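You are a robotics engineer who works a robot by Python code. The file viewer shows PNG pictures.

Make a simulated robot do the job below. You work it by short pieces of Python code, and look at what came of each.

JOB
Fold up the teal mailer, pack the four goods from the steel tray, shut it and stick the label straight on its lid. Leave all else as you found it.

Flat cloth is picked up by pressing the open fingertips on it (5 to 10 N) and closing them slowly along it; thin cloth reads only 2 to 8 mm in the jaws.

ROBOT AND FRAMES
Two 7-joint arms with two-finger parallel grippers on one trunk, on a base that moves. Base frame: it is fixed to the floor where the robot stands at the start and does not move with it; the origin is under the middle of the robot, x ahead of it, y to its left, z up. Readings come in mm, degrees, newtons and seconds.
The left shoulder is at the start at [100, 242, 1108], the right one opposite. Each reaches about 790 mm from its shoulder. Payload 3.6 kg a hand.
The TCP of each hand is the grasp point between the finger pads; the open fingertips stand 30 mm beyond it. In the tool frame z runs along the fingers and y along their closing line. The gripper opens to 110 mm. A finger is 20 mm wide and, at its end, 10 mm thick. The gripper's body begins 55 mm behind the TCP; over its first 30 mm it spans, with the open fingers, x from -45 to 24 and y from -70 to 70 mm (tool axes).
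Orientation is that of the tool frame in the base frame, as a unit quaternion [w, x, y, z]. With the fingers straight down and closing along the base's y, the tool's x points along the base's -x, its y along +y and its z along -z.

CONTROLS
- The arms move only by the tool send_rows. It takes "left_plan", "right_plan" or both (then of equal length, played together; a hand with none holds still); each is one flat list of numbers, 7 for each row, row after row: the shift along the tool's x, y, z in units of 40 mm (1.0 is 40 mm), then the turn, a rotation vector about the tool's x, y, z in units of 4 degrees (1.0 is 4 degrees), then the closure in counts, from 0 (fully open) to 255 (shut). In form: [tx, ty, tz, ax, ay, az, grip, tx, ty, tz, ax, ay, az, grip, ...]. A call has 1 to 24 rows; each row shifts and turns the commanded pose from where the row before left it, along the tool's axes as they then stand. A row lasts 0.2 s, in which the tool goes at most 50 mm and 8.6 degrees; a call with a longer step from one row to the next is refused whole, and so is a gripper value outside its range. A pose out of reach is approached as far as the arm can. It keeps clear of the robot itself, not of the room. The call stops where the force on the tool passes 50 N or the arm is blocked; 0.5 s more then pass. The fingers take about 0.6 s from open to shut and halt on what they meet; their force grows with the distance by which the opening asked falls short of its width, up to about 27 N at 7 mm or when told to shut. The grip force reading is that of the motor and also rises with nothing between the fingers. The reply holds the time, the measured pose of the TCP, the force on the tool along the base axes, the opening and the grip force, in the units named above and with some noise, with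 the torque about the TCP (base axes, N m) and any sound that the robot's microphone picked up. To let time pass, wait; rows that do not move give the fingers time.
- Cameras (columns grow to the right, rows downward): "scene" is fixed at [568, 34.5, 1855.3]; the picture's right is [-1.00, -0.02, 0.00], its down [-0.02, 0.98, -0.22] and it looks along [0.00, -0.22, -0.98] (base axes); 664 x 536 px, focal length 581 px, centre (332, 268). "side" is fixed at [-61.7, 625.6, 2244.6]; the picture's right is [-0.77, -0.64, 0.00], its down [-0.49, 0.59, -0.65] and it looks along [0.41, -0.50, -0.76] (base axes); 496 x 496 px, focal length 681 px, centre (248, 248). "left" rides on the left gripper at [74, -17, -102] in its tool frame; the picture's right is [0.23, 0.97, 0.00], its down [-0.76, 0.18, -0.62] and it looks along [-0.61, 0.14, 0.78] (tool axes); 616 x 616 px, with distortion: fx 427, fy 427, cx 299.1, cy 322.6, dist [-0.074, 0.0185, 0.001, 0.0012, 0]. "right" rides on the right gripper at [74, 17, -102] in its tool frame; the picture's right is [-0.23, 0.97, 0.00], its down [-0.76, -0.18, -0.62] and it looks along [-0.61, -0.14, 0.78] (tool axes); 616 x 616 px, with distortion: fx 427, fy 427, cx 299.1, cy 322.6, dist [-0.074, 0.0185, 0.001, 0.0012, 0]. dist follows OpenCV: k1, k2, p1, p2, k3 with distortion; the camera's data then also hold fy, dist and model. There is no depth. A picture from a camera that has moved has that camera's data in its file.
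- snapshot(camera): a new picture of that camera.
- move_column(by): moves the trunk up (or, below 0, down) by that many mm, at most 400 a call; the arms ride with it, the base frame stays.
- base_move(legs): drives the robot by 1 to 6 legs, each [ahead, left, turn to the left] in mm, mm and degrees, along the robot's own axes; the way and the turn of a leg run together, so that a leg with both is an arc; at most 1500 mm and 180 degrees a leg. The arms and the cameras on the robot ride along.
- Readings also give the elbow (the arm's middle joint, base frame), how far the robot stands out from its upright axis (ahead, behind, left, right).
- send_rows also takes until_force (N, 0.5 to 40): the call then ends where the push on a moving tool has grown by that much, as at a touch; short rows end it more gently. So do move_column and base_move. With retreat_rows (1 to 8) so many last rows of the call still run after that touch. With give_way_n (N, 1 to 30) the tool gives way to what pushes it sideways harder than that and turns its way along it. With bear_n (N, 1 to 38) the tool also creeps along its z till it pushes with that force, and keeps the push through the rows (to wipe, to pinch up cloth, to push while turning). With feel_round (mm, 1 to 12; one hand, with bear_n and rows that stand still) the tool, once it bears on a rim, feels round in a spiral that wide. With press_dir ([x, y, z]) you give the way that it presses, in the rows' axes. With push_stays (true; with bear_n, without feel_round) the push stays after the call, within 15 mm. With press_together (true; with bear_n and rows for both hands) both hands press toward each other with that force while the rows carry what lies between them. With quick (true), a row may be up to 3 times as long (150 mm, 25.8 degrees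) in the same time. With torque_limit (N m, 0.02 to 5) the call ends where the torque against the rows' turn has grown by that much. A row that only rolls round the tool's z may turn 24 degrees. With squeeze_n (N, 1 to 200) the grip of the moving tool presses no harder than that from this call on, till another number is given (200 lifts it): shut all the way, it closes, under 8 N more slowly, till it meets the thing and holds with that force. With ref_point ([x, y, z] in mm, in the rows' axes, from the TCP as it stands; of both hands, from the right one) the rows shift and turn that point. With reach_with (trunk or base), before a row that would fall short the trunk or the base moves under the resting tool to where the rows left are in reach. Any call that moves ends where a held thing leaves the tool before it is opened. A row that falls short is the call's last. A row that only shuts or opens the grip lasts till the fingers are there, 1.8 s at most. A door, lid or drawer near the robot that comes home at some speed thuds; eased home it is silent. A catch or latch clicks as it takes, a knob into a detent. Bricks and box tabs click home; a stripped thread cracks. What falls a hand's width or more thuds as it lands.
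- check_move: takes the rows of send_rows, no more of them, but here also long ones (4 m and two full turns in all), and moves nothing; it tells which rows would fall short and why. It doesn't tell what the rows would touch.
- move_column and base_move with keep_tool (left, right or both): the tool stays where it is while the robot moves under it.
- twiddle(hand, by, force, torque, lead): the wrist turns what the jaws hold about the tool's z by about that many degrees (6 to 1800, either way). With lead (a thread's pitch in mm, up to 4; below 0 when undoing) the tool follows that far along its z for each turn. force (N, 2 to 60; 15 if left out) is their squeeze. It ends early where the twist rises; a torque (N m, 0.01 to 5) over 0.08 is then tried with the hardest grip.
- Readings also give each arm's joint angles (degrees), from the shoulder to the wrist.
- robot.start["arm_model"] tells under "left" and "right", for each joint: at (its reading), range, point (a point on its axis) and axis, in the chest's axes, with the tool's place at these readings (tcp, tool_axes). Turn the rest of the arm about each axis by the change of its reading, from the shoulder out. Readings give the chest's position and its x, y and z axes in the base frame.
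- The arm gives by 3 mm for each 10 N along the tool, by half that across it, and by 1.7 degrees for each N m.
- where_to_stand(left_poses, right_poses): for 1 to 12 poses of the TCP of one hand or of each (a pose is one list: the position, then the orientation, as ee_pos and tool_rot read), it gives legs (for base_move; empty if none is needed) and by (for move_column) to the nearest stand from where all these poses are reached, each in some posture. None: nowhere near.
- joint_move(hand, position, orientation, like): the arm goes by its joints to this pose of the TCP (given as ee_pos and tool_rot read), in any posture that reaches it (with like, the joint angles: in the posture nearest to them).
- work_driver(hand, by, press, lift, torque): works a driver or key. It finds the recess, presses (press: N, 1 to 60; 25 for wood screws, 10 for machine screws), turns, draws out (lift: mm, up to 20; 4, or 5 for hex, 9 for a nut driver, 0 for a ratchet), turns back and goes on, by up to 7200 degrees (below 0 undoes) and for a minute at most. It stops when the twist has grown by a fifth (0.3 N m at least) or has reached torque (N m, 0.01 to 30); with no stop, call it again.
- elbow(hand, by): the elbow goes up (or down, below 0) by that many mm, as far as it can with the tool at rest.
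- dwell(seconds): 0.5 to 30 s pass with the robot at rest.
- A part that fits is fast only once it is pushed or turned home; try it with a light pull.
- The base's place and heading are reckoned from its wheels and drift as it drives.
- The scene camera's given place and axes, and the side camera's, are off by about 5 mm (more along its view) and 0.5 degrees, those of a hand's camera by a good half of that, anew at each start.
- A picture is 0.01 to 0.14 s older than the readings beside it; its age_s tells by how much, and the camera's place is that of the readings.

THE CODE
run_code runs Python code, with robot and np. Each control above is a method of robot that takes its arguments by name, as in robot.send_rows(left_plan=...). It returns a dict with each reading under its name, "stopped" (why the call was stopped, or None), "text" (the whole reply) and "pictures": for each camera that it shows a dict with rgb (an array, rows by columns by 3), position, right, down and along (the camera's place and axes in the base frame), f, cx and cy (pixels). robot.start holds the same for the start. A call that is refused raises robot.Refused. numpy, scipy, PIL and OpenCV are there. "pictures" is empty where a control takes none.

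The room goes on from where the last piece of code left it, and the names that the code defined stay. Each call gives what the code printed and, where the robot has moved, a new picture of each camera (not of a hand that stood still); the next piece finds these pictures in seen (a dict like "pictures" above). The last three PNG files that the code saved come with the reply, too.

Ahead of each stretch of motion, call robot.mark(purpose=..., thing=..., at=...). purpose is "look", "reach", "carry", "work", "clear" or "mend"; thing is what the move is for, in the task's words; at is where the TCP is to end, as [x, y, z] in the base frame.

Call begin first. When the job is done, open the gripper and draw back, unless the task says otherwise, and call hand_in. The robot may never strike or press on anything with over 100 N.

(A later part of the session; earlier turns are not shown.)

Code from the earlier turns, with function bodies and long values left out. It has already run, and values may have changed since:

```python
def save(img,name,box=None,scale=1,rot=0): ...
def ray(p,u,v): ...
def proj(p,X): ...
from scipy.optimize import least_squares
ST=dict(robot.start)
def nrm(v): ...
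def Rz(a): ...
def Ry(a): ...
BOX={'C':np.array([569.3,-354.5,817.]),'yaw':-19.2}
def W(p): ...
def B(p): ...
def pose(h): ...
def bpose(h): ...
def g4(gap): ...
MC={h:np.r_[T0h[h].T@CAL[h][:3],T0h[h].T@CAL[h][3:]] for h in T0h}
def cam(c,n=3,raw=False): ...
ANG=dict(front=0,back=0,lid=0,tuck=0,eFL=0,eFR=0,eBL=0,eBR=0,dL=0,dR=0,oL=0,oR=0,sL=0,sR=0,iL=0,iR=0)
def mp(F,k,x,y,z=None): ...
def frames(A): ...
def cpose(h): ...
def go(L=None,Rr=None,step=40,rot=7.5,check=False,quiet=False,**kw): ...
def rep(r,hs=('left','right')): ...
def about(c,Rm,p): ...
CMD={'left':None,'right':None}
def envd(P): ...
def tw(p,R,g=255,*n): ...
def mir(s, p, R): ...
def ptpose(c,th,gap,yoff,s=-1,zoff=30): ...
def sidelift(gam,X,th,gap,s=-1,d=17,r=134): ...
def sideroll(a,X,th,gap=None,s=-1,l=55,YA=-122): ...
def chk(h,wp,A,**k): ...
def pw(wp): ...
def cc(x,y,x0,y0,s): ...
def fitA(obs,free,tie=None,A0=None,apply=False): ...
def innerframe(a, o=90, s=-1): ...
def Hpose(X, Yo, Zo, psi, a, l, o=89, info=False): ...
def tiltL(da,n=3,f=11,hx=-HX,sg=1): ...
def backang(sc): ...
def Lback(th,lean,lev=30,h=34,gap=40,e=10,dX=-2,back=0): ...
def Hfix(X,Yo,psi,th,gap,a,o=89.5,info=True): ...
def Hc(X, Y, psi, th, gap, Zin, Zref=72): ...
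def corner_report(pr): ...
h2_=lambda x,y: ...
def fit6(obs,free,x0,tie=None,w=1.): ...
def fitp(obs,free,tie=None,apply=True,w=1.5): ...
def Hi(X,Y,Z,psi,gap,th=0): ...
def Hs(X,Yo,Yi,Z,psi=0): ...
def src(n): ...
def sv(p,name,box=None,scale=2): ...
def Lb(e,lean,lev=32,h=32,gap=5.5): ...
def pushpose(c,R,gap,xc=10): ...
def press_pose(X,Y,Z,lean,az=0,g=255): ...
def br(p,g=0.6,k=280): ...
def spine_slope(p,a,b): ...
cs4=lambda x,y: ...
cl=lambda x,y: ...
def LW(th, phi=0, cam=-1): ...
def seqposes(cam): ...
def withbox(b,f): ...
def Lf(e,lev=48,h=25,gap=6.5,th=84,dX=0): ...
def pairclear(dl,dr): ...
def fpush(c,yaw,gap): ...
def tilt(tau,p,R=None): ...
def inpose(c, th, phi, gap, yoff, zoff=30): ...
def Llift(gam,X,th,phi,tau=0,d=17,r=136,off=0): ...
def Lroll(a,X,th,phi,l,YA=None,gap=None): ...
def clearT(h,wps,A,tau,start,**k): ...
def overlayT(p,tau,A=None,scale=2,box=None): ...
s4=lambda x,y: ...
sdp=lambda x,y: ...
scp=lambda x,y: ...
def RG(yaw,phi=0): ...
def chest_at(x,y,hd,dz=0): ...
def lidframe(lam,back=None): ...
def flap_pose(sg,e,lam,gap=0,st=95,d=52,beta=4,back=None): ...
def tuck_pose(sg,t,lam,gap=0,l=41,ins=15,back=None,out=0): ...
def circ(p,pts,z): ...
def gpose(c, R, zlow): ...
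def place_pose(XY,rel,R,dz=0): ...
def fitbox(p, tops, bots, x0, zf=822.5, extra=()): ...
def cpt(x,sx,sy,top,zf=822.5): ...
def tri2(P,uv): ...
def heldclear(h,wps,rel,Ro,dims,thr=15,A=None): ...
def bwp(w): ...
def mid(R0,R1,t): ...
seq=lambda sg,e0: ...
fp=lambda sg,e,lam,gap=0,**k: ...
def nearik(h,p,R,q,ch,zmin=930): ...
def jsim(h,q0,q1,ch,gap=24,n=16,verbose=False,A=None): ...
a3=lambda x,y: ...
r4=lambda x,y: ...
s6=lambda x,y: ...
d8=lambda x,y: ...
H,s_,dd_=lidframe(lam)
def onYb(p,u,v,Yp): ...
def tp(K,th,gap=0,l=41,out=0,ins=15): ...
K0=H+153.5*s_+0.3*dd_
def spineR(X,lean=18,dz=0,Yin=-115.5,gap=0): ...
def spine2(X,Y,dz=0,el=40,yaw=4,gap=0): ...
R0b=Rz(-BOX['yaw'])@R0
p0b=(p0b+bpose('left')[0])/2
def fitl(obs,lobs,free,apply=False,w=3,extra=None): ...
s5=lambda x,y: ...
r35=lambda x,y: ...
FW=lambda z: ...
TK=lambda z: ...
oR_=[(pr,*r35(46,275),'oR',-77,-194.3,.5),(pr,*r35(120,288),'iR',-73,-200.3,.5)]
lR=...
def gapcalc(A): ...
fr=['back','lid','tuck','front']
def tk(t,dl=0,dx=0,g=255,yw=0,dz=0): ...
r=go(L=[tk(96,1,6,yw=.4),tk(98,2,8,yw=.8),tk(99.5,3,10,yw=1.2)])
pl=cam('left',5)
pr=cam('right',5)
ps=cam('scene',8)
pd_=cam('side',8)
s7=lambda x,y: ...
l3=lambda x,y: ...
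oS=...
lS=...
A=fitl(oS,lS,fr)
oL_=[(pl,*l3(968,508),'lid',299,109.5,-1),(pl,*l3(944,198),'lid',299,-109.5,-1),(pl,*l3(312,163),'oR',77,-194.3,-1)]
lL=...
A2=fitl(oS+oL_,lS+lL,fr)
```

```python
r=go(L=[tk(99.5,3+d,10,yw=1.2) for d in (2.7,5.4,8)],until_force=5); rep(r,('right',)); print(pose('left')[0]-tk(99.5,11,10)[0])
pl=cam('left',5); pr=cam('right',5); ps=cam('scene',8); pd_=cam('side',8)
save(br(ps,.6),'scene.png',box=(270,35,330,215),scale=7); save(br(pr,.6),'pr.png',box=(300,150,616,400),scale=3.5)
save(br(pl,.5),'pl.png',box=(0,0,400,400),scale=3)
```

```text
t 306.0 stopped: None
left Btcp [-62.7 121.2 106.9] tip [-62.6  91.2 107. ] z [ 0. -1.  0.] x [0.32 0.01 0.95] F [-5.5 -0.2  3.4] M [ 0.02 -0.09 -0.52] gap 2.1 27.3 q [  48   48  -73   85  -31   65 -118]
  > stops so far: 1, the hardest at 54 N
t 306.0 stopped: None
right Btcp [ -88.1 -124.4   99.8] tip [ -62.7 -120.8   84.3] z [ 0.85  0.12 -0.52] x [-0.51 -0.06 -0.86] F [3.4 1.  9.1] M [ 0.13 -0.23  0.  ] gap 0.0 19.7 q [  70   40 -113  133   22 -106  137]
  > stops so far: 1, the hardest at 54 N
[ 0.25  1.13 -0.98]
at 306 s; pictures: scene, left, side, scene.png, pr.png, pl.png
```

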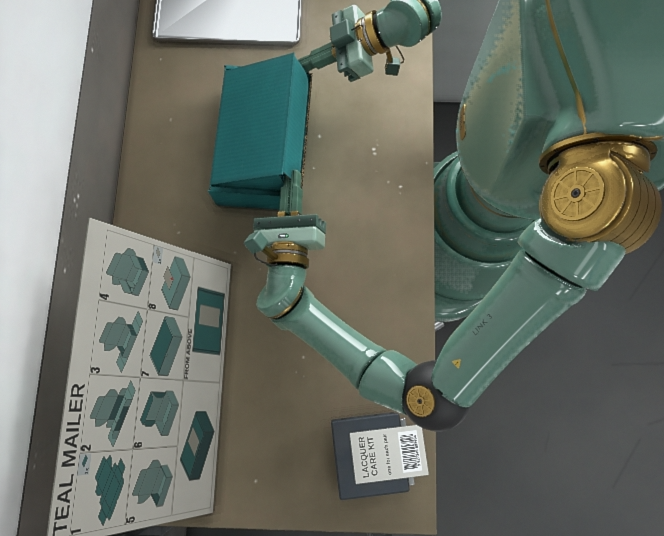

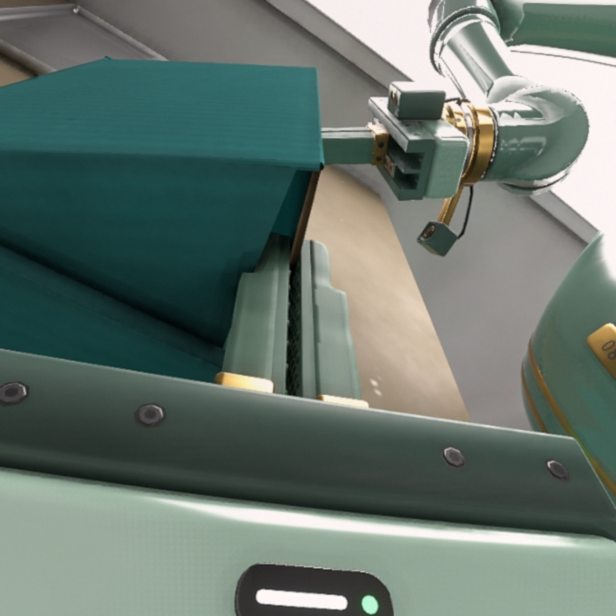

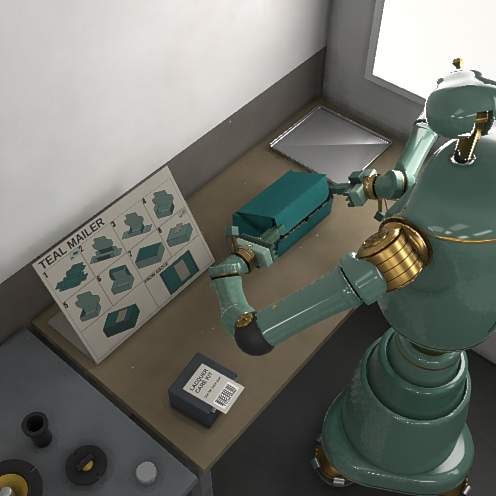

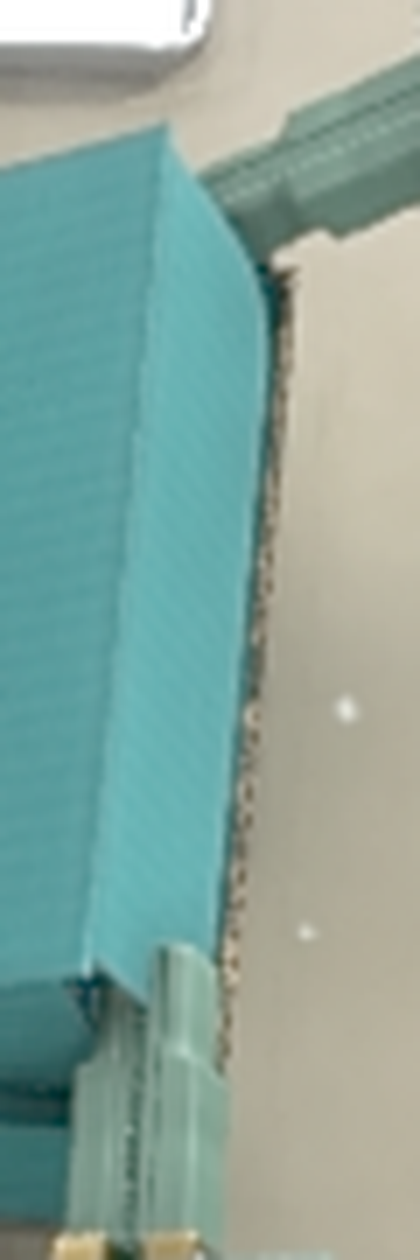

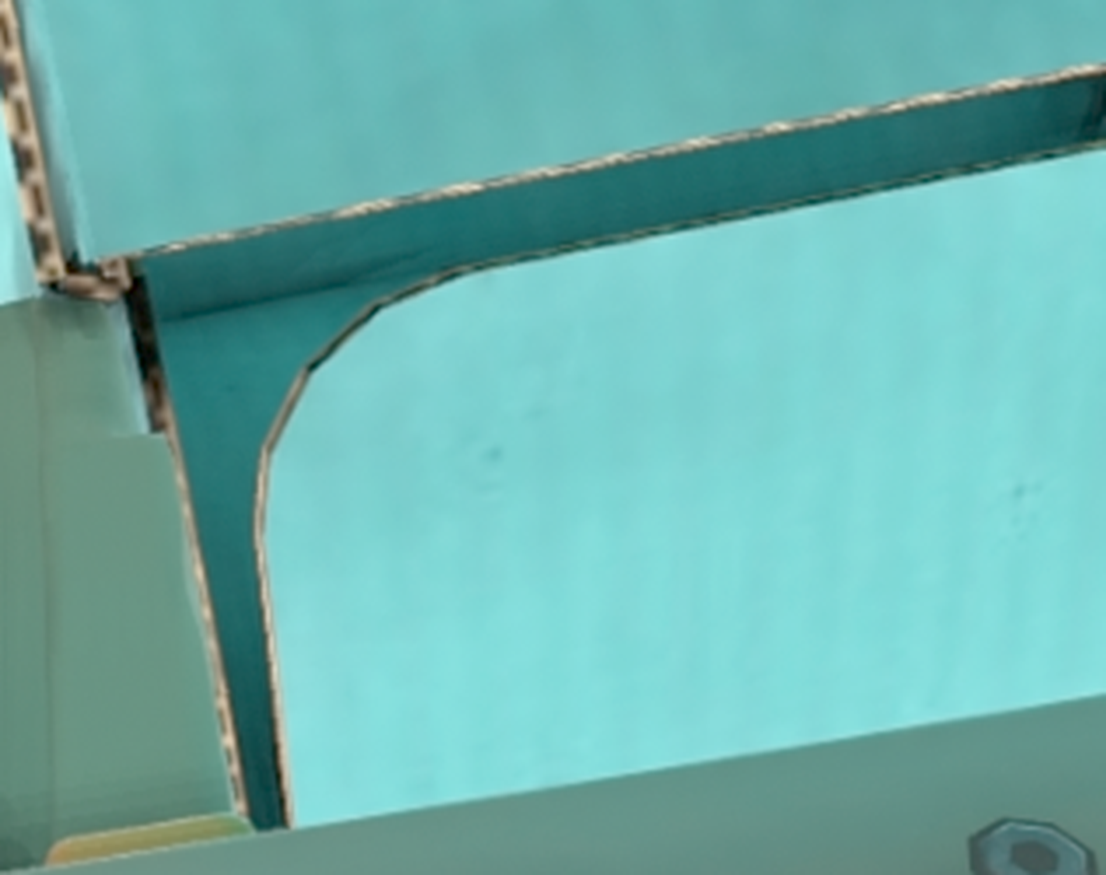

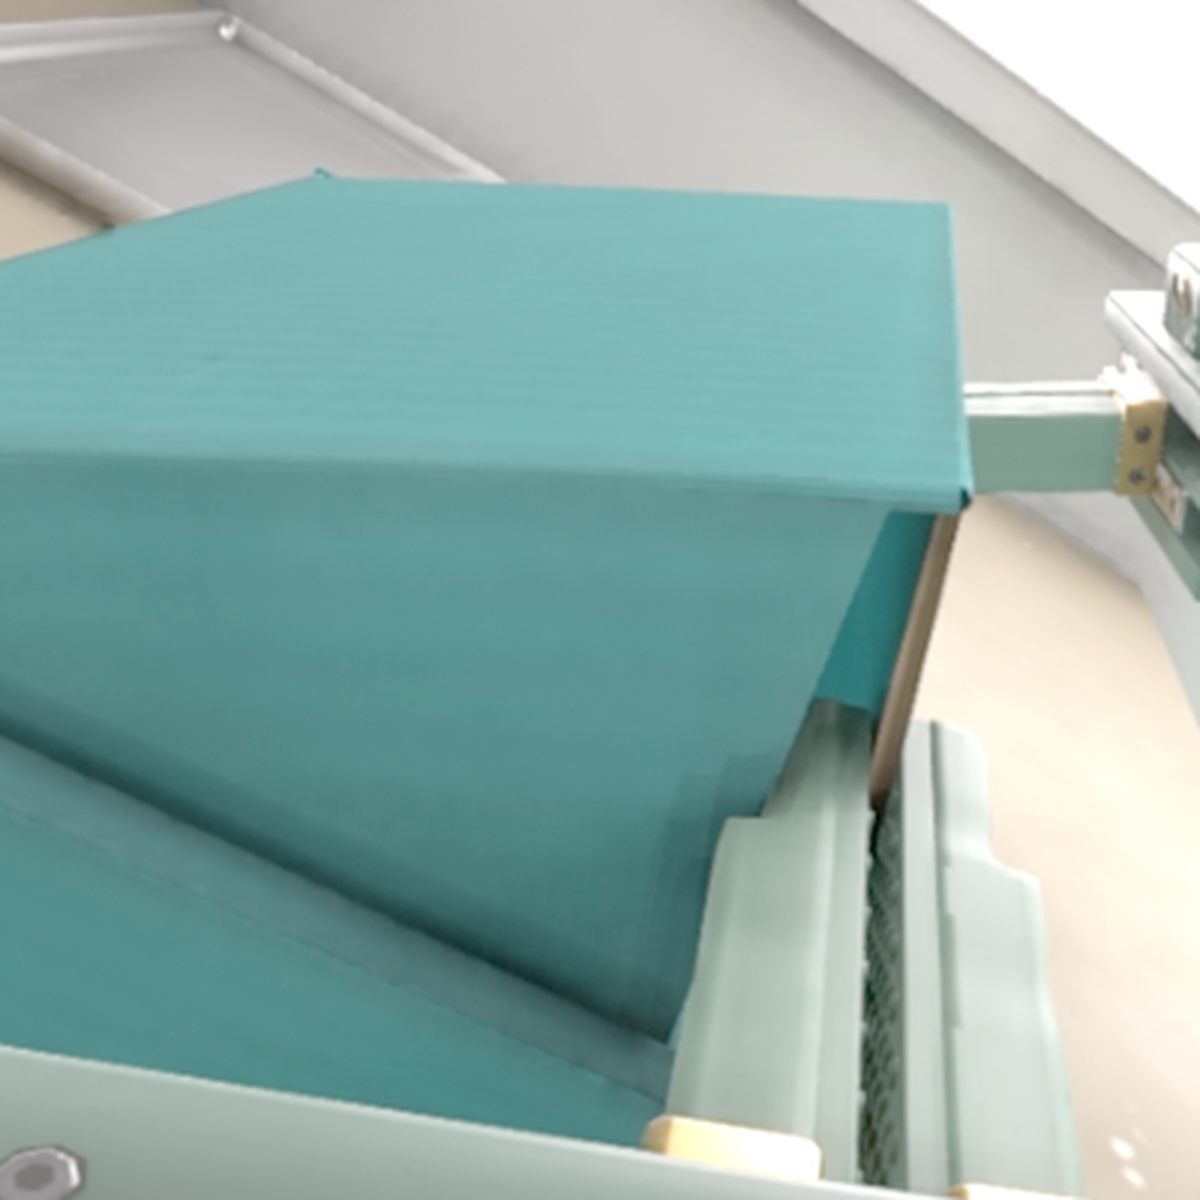

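```python
r=go(L=[tk(99.5,3+d,10,yw=1.2) for d in (10,12,13.8)],until_force=5); rep(r,('right',)); print(pose('left')[0]-tk(99.5,16.8,10)[0])
pl=cam('left',5); pr=cam('right',5); ps=cam('scene',8); pd_=cam('side',8)
save(br(ps,.6),'scene.png',box=(270,35,330,215),scale=7); save(br(pr,.6),'pr.png',box=(300,150,616,400),scale=3.5)
save(br(pl,.5),'pl.png',box=(0,0,400,400),scale=3)
```

```text
t 307.1 stopped: None
left Btcp [-64.7 122.1  91.3] tip [-64.5  92.1  91.5] z [ 0.01 -1.    0.01] x [0.22 0.01 0.97] F [-2.   1.6  1. ] M [-0.42  0.03 -0.34] gap 2.3 26.8 q [  45   47  -72   83  -32   66 -125]
  > stops so far: 1, the hardest at 54 N
t 307.1 stopped: None
right Btcp [ -88.  -124.4   99.8] tip [ -62.6 -120.7   84.3] z [ 0.85  0.12 -0.52] x [-0.51 -0.06 -0.86] F [ 2.  1. 10.] M [ 0.11 -0.24 -0.05] gap 0.0 19.8 q [  70   40 -113  133   22 -106  137]
  > stops so far: 1, the hardest at 54 N
[ 0.86  2.   -1.41]
at 307 s; pictures: scene, left, side, scene.png, pr.png, pl.png
```

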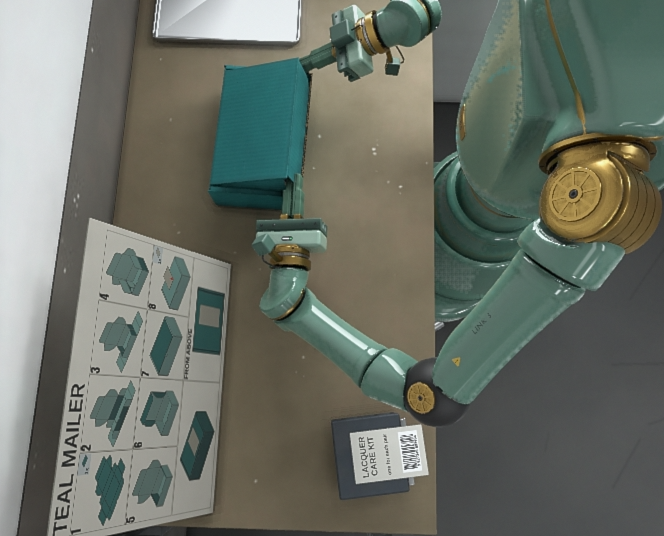

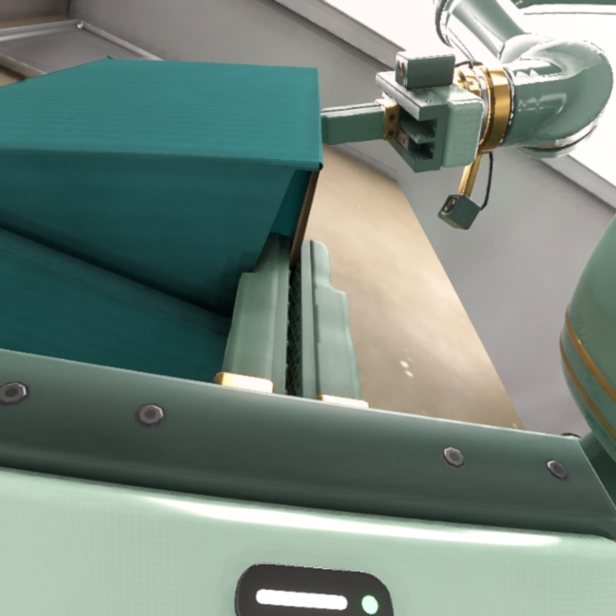

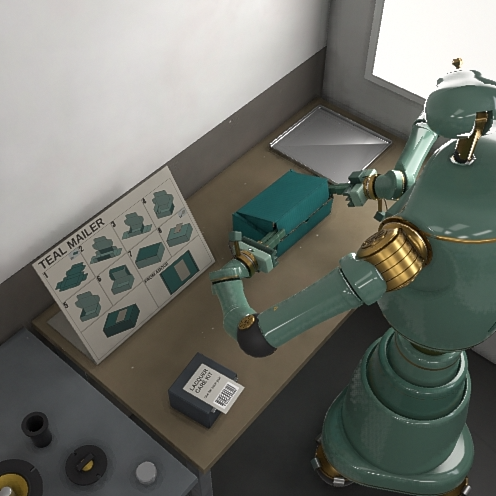

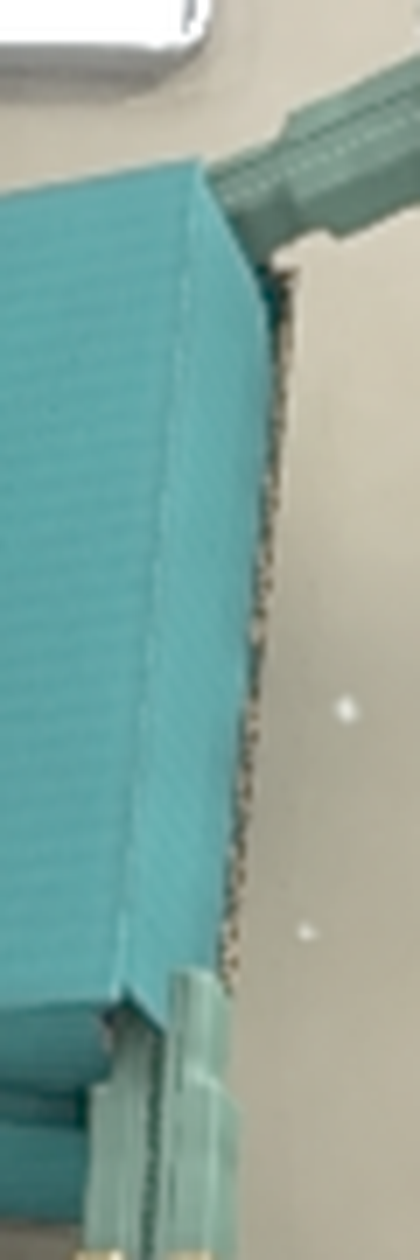

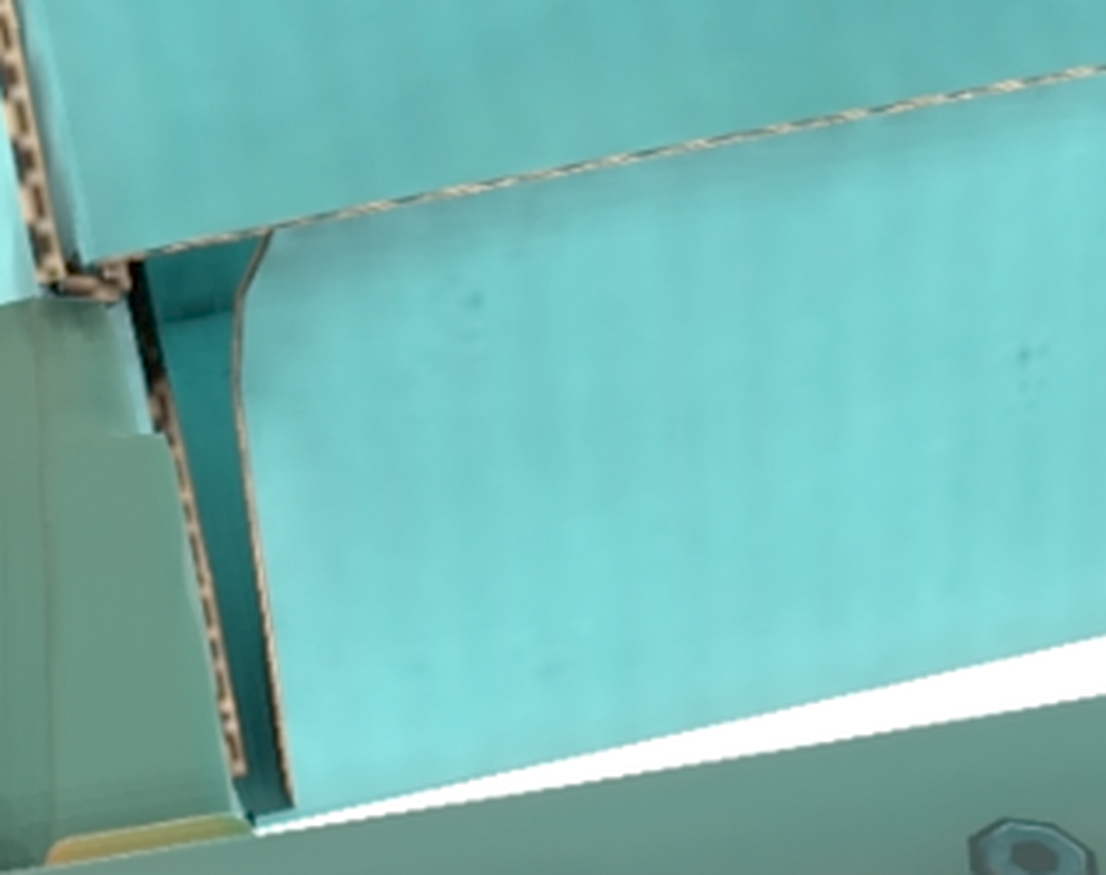

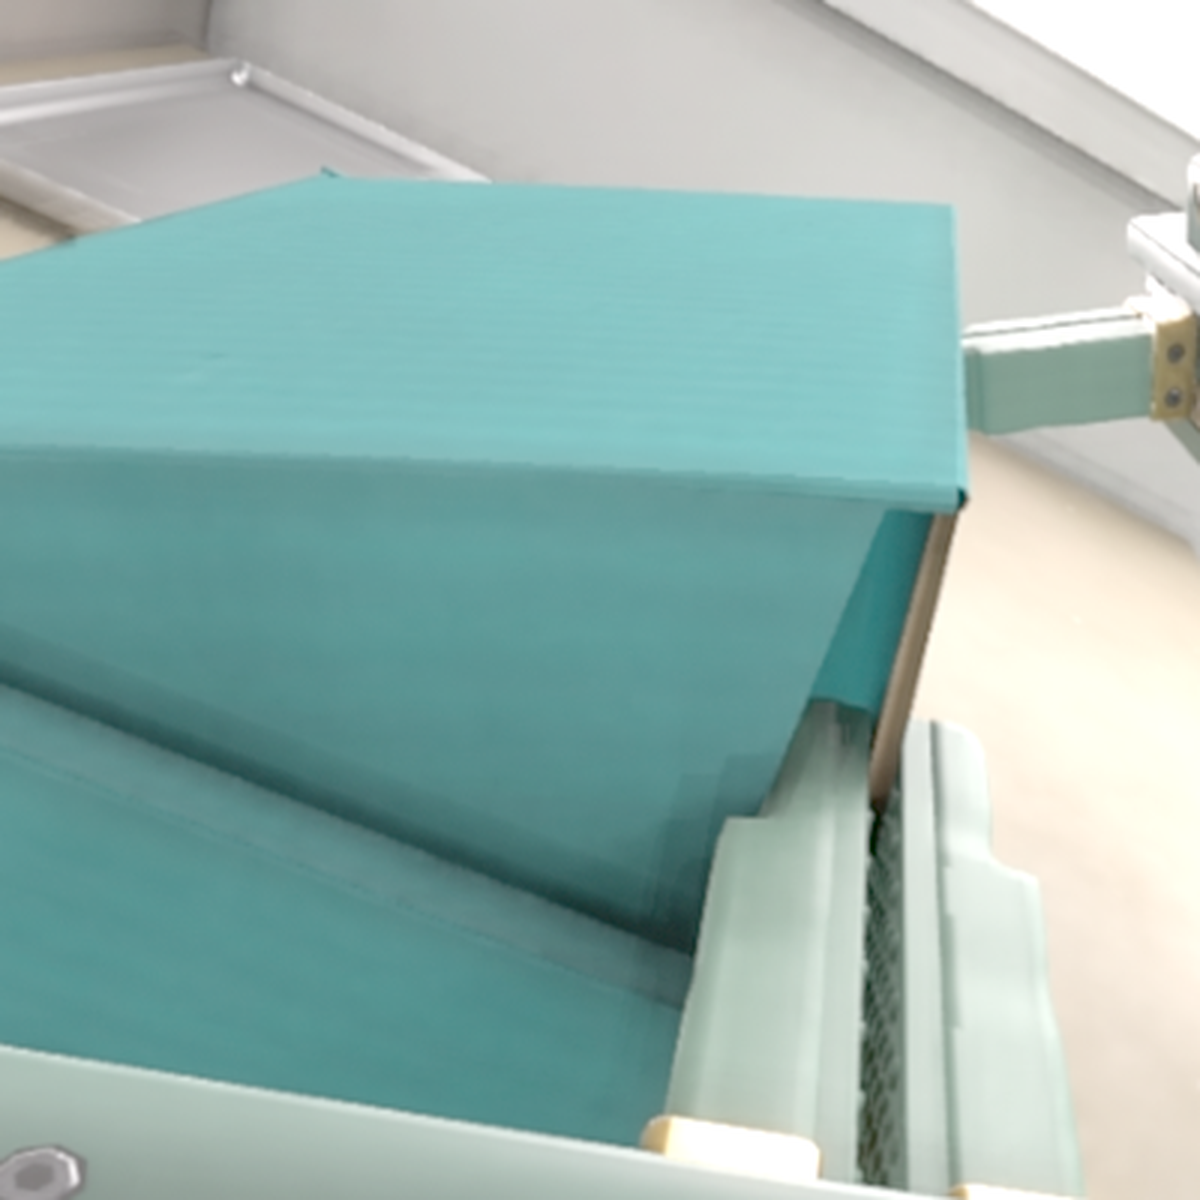

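```python
r=go(L=[tk(99,3+13.8,8.5,yw=0.2)],quiet=True); print(ST['left_force'],ST['left_wrist_torque'])
CMD['right']=None
pb,Rb=bpose('right')
def edge(X,Y,Z,el=45,yaw=0,gap=0):
    R=Rz(yaw)@Ry(-(90-el))@RG(0,0); return (np.array([X,Y,Z])-R@np.array([10,0,30]),R,g4(gap))
w1=[(pb+[0,0,10],Rb,255),(pb+[-3,-6,28],Rb,255),edge(-70,-132,150,el=38,yaw=5)]
robot.mark(purpose='reach',thing="mailer's lid",at=[float(v) for v in W(edge(-48,-25,127)[0])])
r=go(Rr=[bwp(w) for w in w1]); rep(r,('left',)); print(ST['right_elbow'])
p,R=bpose('right'); e=p+R@[10,0,30]; print(e)
CMD['right']=None
if e[2]>140 and not r['stopped']:
    r=go(Rr=[bwp(edge(-56,-85,149,el=43,yaw=2)),bwp(edge(-48,-25,138))]); print(ST['right_elbow'])
    p,R=bpose('right'); print(p+R@[10,0,30])
pl=cam('left',5); pr=cam('right',5); ps=cam('scene',8)
save(br(pl,.5),'pl.png',box=(0,0,400,400),scale=3); save(br(pr,.6),'pr.png',scale=1.6)
```

```text
[0.3, 2.2, 1.0] [-0.29, 0.11, -0.17]
t 309.7 stopped: None
right Btcp [ -87.4 -135.   169.9] tip [ -64.  -133.2  151.2] z [ 0.78  0.06 -0.62] x [-0.62 -0.06 -0.78] F [-0.1 -0.  -1. ] M [ 0.02 -0.01 -0.02] gap 0.0 20.1 q [  77   42 -100  142   51 -117  135]
  > stops so far: 1, the hardest at 54 N
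t 309.7 stopped: None
left Btcp [-67.2 121.4  93.1] tip [-67.4  91.4  93.4] z [-0.01 -1.    0.01] x [0.24 0.01 0.97] F [-0.6  0.3  0.5] M [-0.33  0.09 -0.15] gap 2.1 26.7 q [  46   47  -72   83  -32   67 -125]
  > stops so far: 1, the hardest at 54 N
[494.9, -858.7, 1133.9]
[ -70.24 -133.85  143.39]
t 311.0 stopped: None
right Btcp [-61.1 -24.6 164.3] tip [-39.9 -24.7 143. ] z [ 0.7  -0.   -0.71] x [-0.71  0.   -0.7 ] F [-0.4 -0.  -0.1] M [-0.01 -0.    0.02] gap 0.0 19.8 q [  78   17  -94  122   71 -127  145]
  > stops so far: 1, the hardest at 54 N
[547.9, -736.5, 1126.0]
[-47.03 -24.62 135.96]
at 311 s; pictures: scene, right, side, pl.png, pr.png
```

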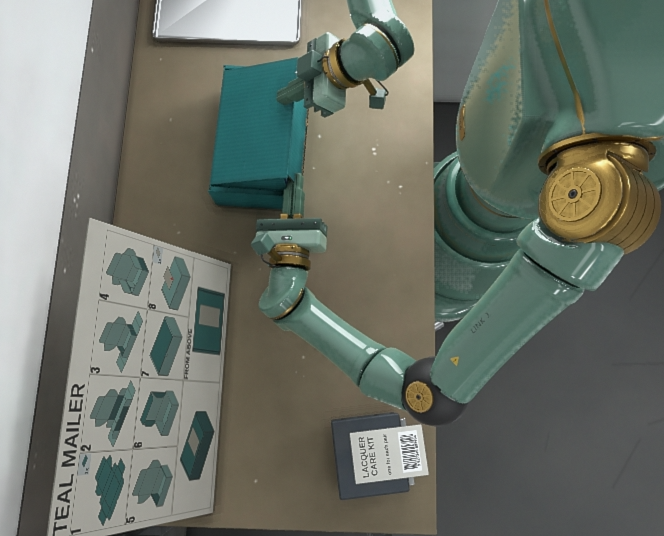

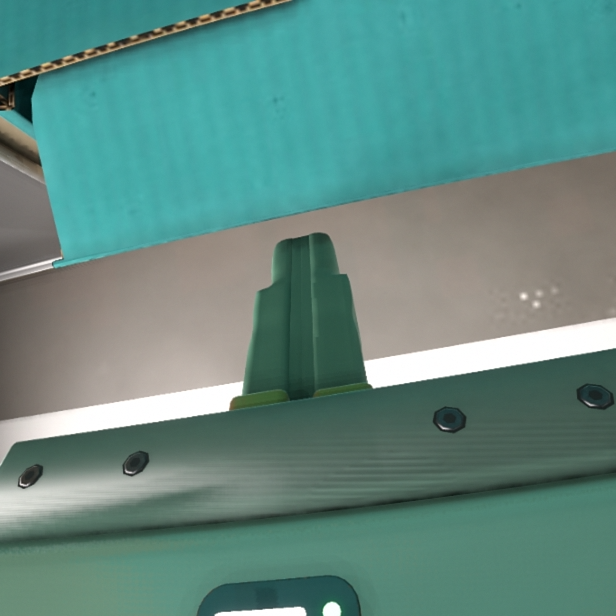

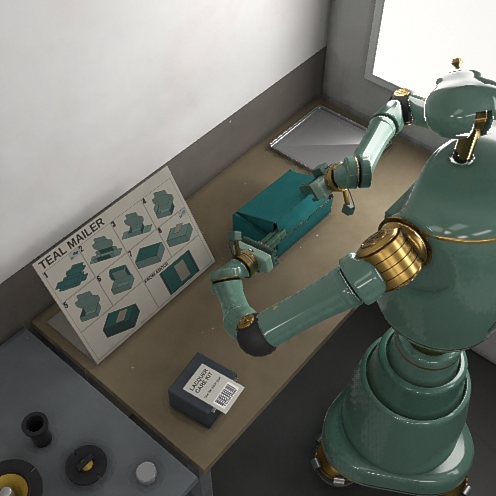

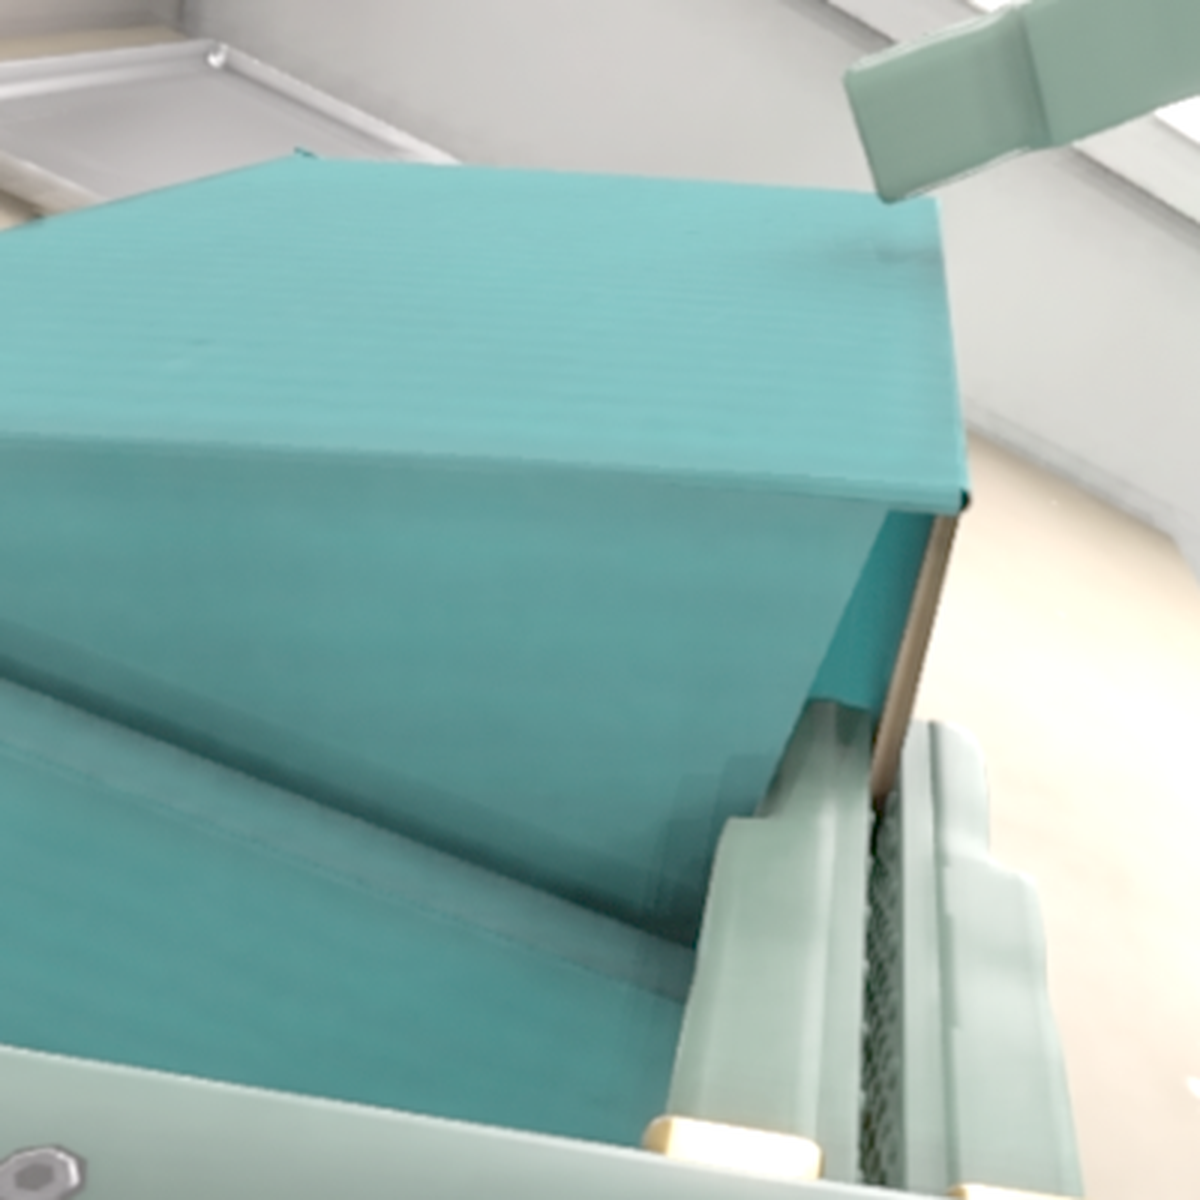

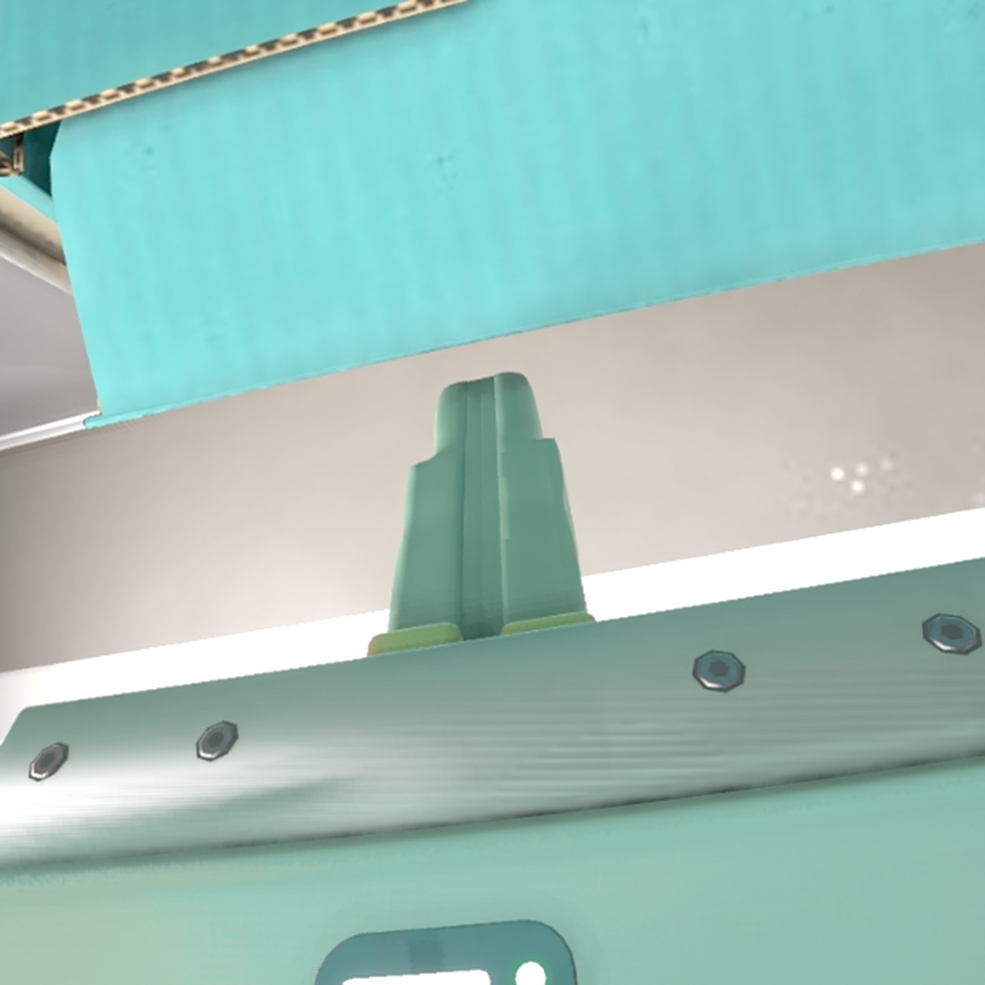

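```python
CMD['right']=None
r=go(Rr=[bwp(edge(-43,-25,131)),bwp(edge(-42,-25,119))],until_force=2.5); rep(r,('left',))
p,R=bpose('right'); eT=p+R@[10,0,30]; print(eT)
if r['stopped'] and eT[2]>120:
    p,R=cpose('left'); pb=B(p); Rb=Rz(-BOX['yaw'])@R
    robot.mark(purpose='clear',thing="tuck flap of the mailer's lid",at=[float(v) for v in W(pb+[-3,45,4])])
    r=go(L=[bwp((pb+[-2.3,0,0.6],Rb,g4(7),2)),bwp((pb+[-2.8,12,1],Rb,g4(7))),bwp((pb+[-3,45,4],Rb,g4(7)))]); rep(r,('right',))
pl=cam('left',5); pr=cam('right',5); ps=cam('scene',8)
save(br(pl,.5),'pl.png',box=(0,0,400,400),scale=3); save(br(pr,.6),'pr.png',scale=1.6)
```

```text
t 312.3 stopped: stopped in row 2 (right hand): the force on the tool changed by as much as was asked; the commanded pose now lies on the row's line, as far along as the tool got
right Btcp [-56.3 -25.3 154.9] tip [-35.2 -25.1 133.7] z [ 0.71  0.01 -0.71] x [-0.71 -0.   -0.71] F [0.7 0.6 1.3] M [ 0.01 -0.05  0.01] gap 0.0 19.6 q [  77   18  -94  121   68 -124  142]
  > stops so far: 1, the hardest at 54 N
t 312.3 stopped: stopped in row 2 (right hand): the force on the tool changed by as much as was asked; the commanded pose now lies on the row's line, as far along as the tool got
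left Btcp [-67.  121.5  92.8] tip [-67.3  91.5  93.1] z [-0.01 -1.    0.01] x [0.24 0.01 0.97] F [-0.9 -0.4  1.2] M [-0.04  0.06 -0.13] gap 1.9 26.7 q [  46   47  -72   82  -33   67 -125]
  > stops so far: 1, the hardest at 54 N
[-42.25 -25.14 126.6 ]
t 313.6 stopped: None
left Btcp [-68.7 170.   94.1] tip [-68.7 140.   94.3] z [-0.   -1.    0.01] x [0.24 0.01 0.97] F [ 0.1 -0.9  0. ] M [0.03 0.02 0.02] gap 8.0 0.0 q [  45   51  -71   80  -34   75 -128]
  > stops so far: 1, the hardest at 54 N
t 313.6 stopped: None
right Btcp [-56.4 -25.3 154.8] tip [-35.3 -25.1 133.6] z [ 0.71  0.01 -0.71] x [-0.71 -0.   -0.71] F [-0.6 -0.1 -0.4] M [-0.04  0.03  0.01] gap 0.0 20.3 q [  77   18  -94  121   68 -124  142]
  > stops so far: 1, the hardest at 54 N
at 314 s; pictures: scene, right, left, side, pl.png, pr.png
```

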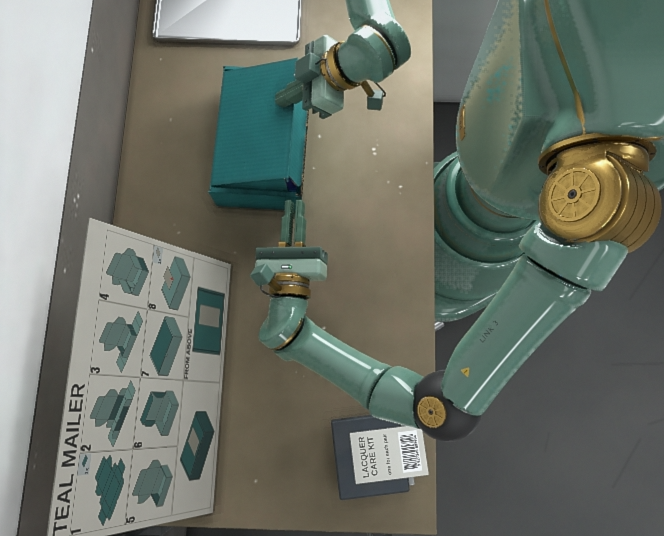

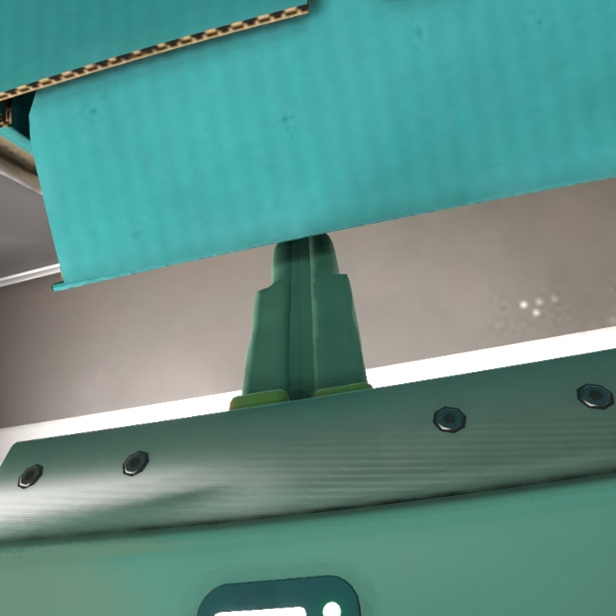

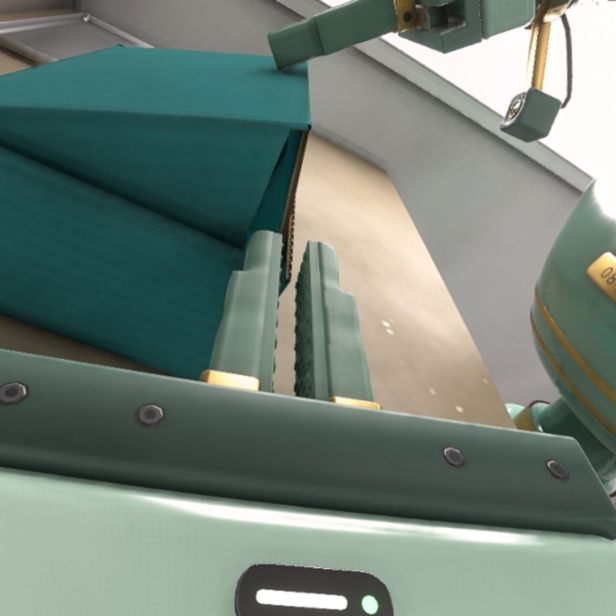

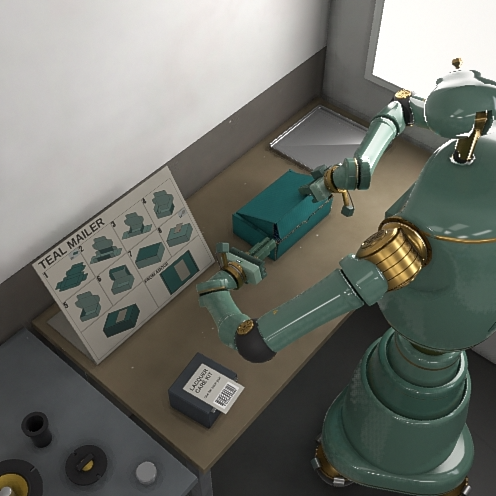

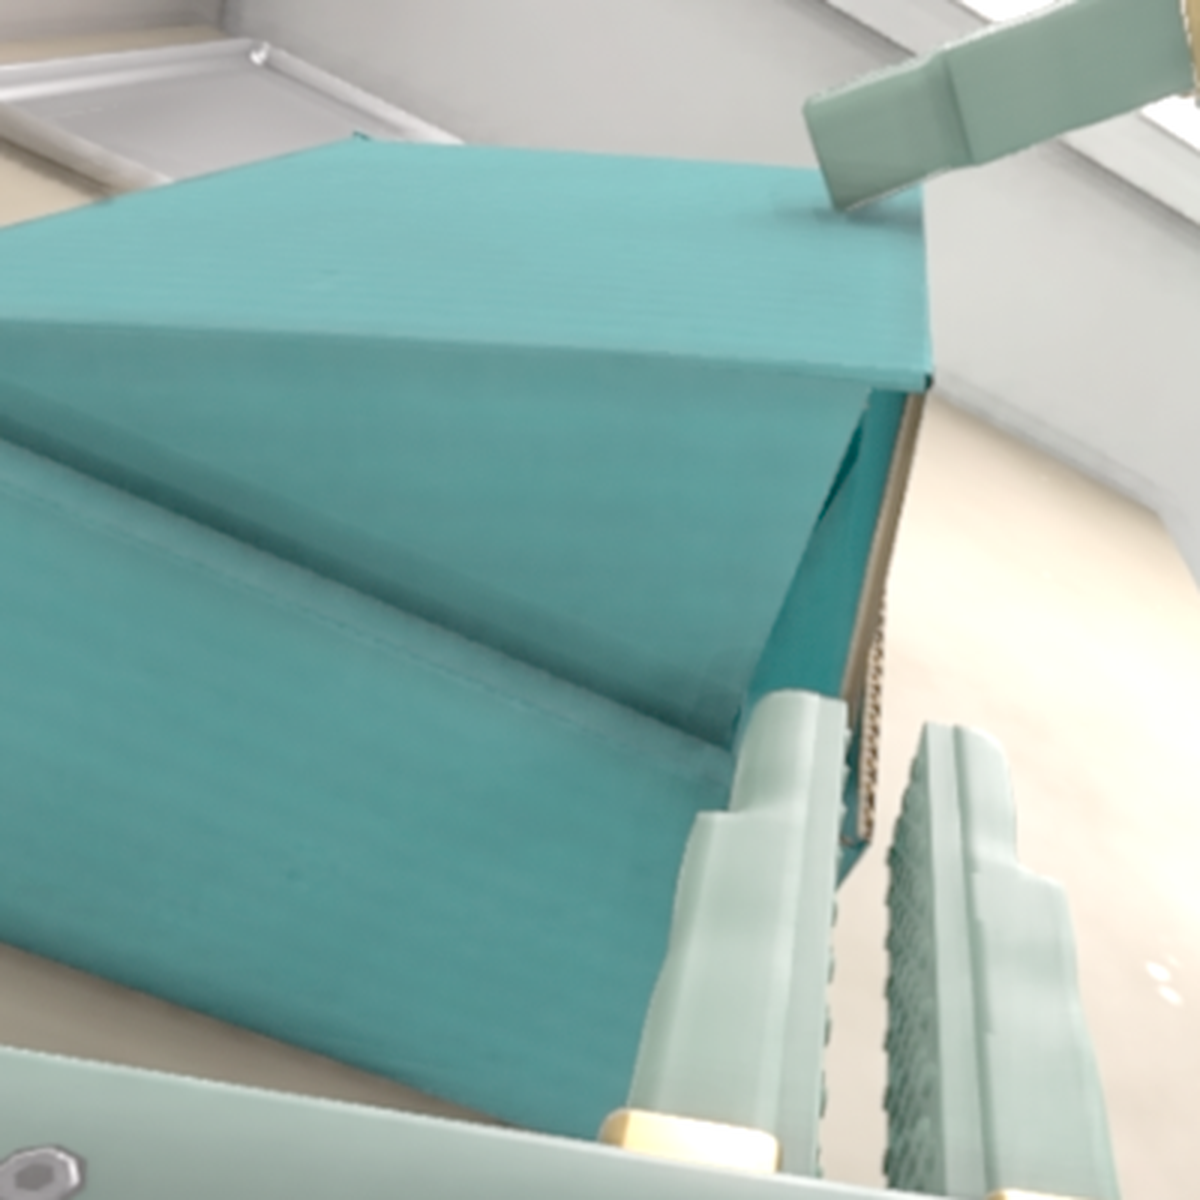

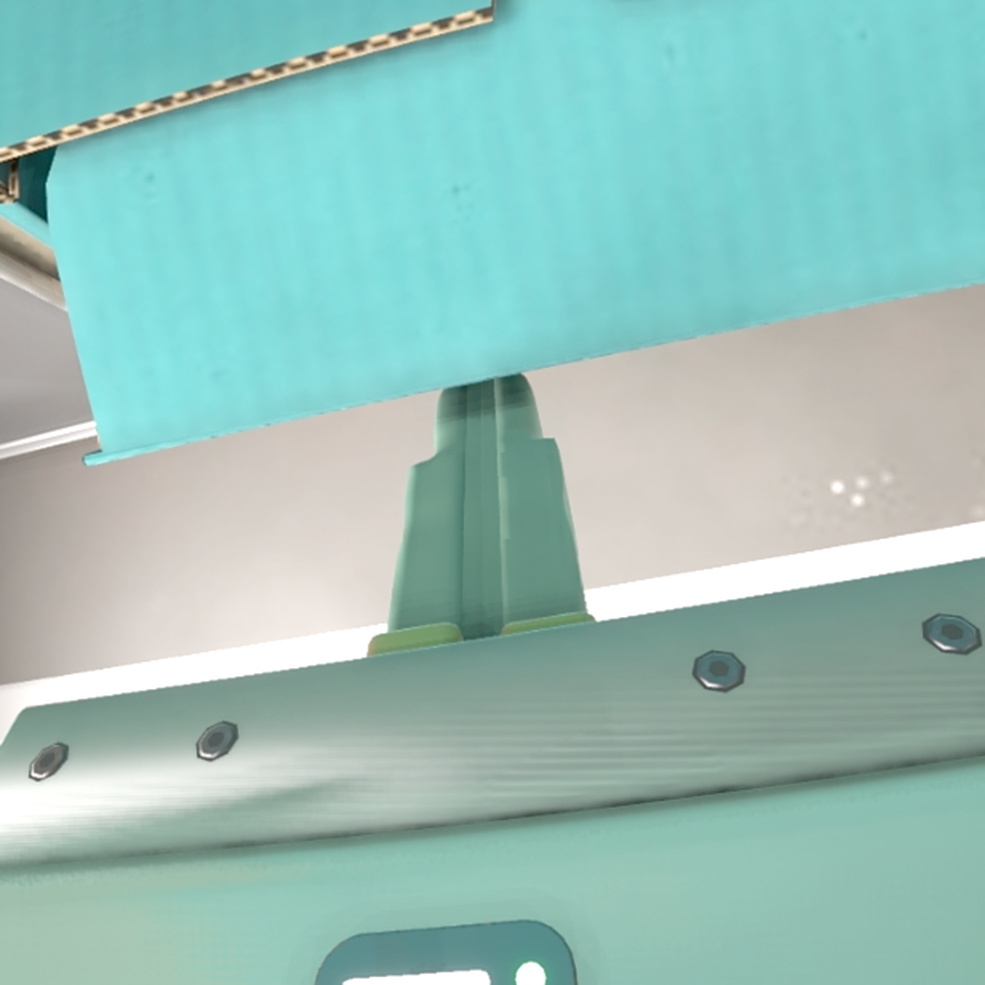

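```python
Hh=np.array([79,-25,74.5]); wr=[]
for a in (4,8,12,16,20,23,25.5):
    q=about(Hh,Ry(-a),eT); wr.append(bwp(edge(*q)))
print(q)
robot.mark(purpose='work',thing="mailer's lid",at=[float(v) for v in wr[-2][0]])
r=go(Rr=wr,until_force=14)
p,R=bpose('right'); print(p+R@[10,0,30])
pl=cam('left',5); pr=cam('right',5); ps=cam('scene',8)
save(br(pl,.5),'pl.png',box=(0,0,400,400),scale=3); save(br(pr,.6),'pr.png',scale=1.6)
```

```text
[-52.86 -25.14  69.32]
t 316.2 stopped: None
right Btcp [-68.3 -23.8  99.8] tip [-46.9 -23.9  78.7] z [ 0.71 -0.   -0.7 ] x [-0.7  -0.   -0.71] F [ 0.8 -0.6  4.2] M [-0.02 -0.05 -0.03] gap 0.0 20.8 q [  71   17 -100  117   58 -120  143]
  > stops so far: 1, the hardest at 54 N
[-53.94 -23.94  71.61]
at 316 s; pictures: scene, right, side, pl.png, pr.png
```

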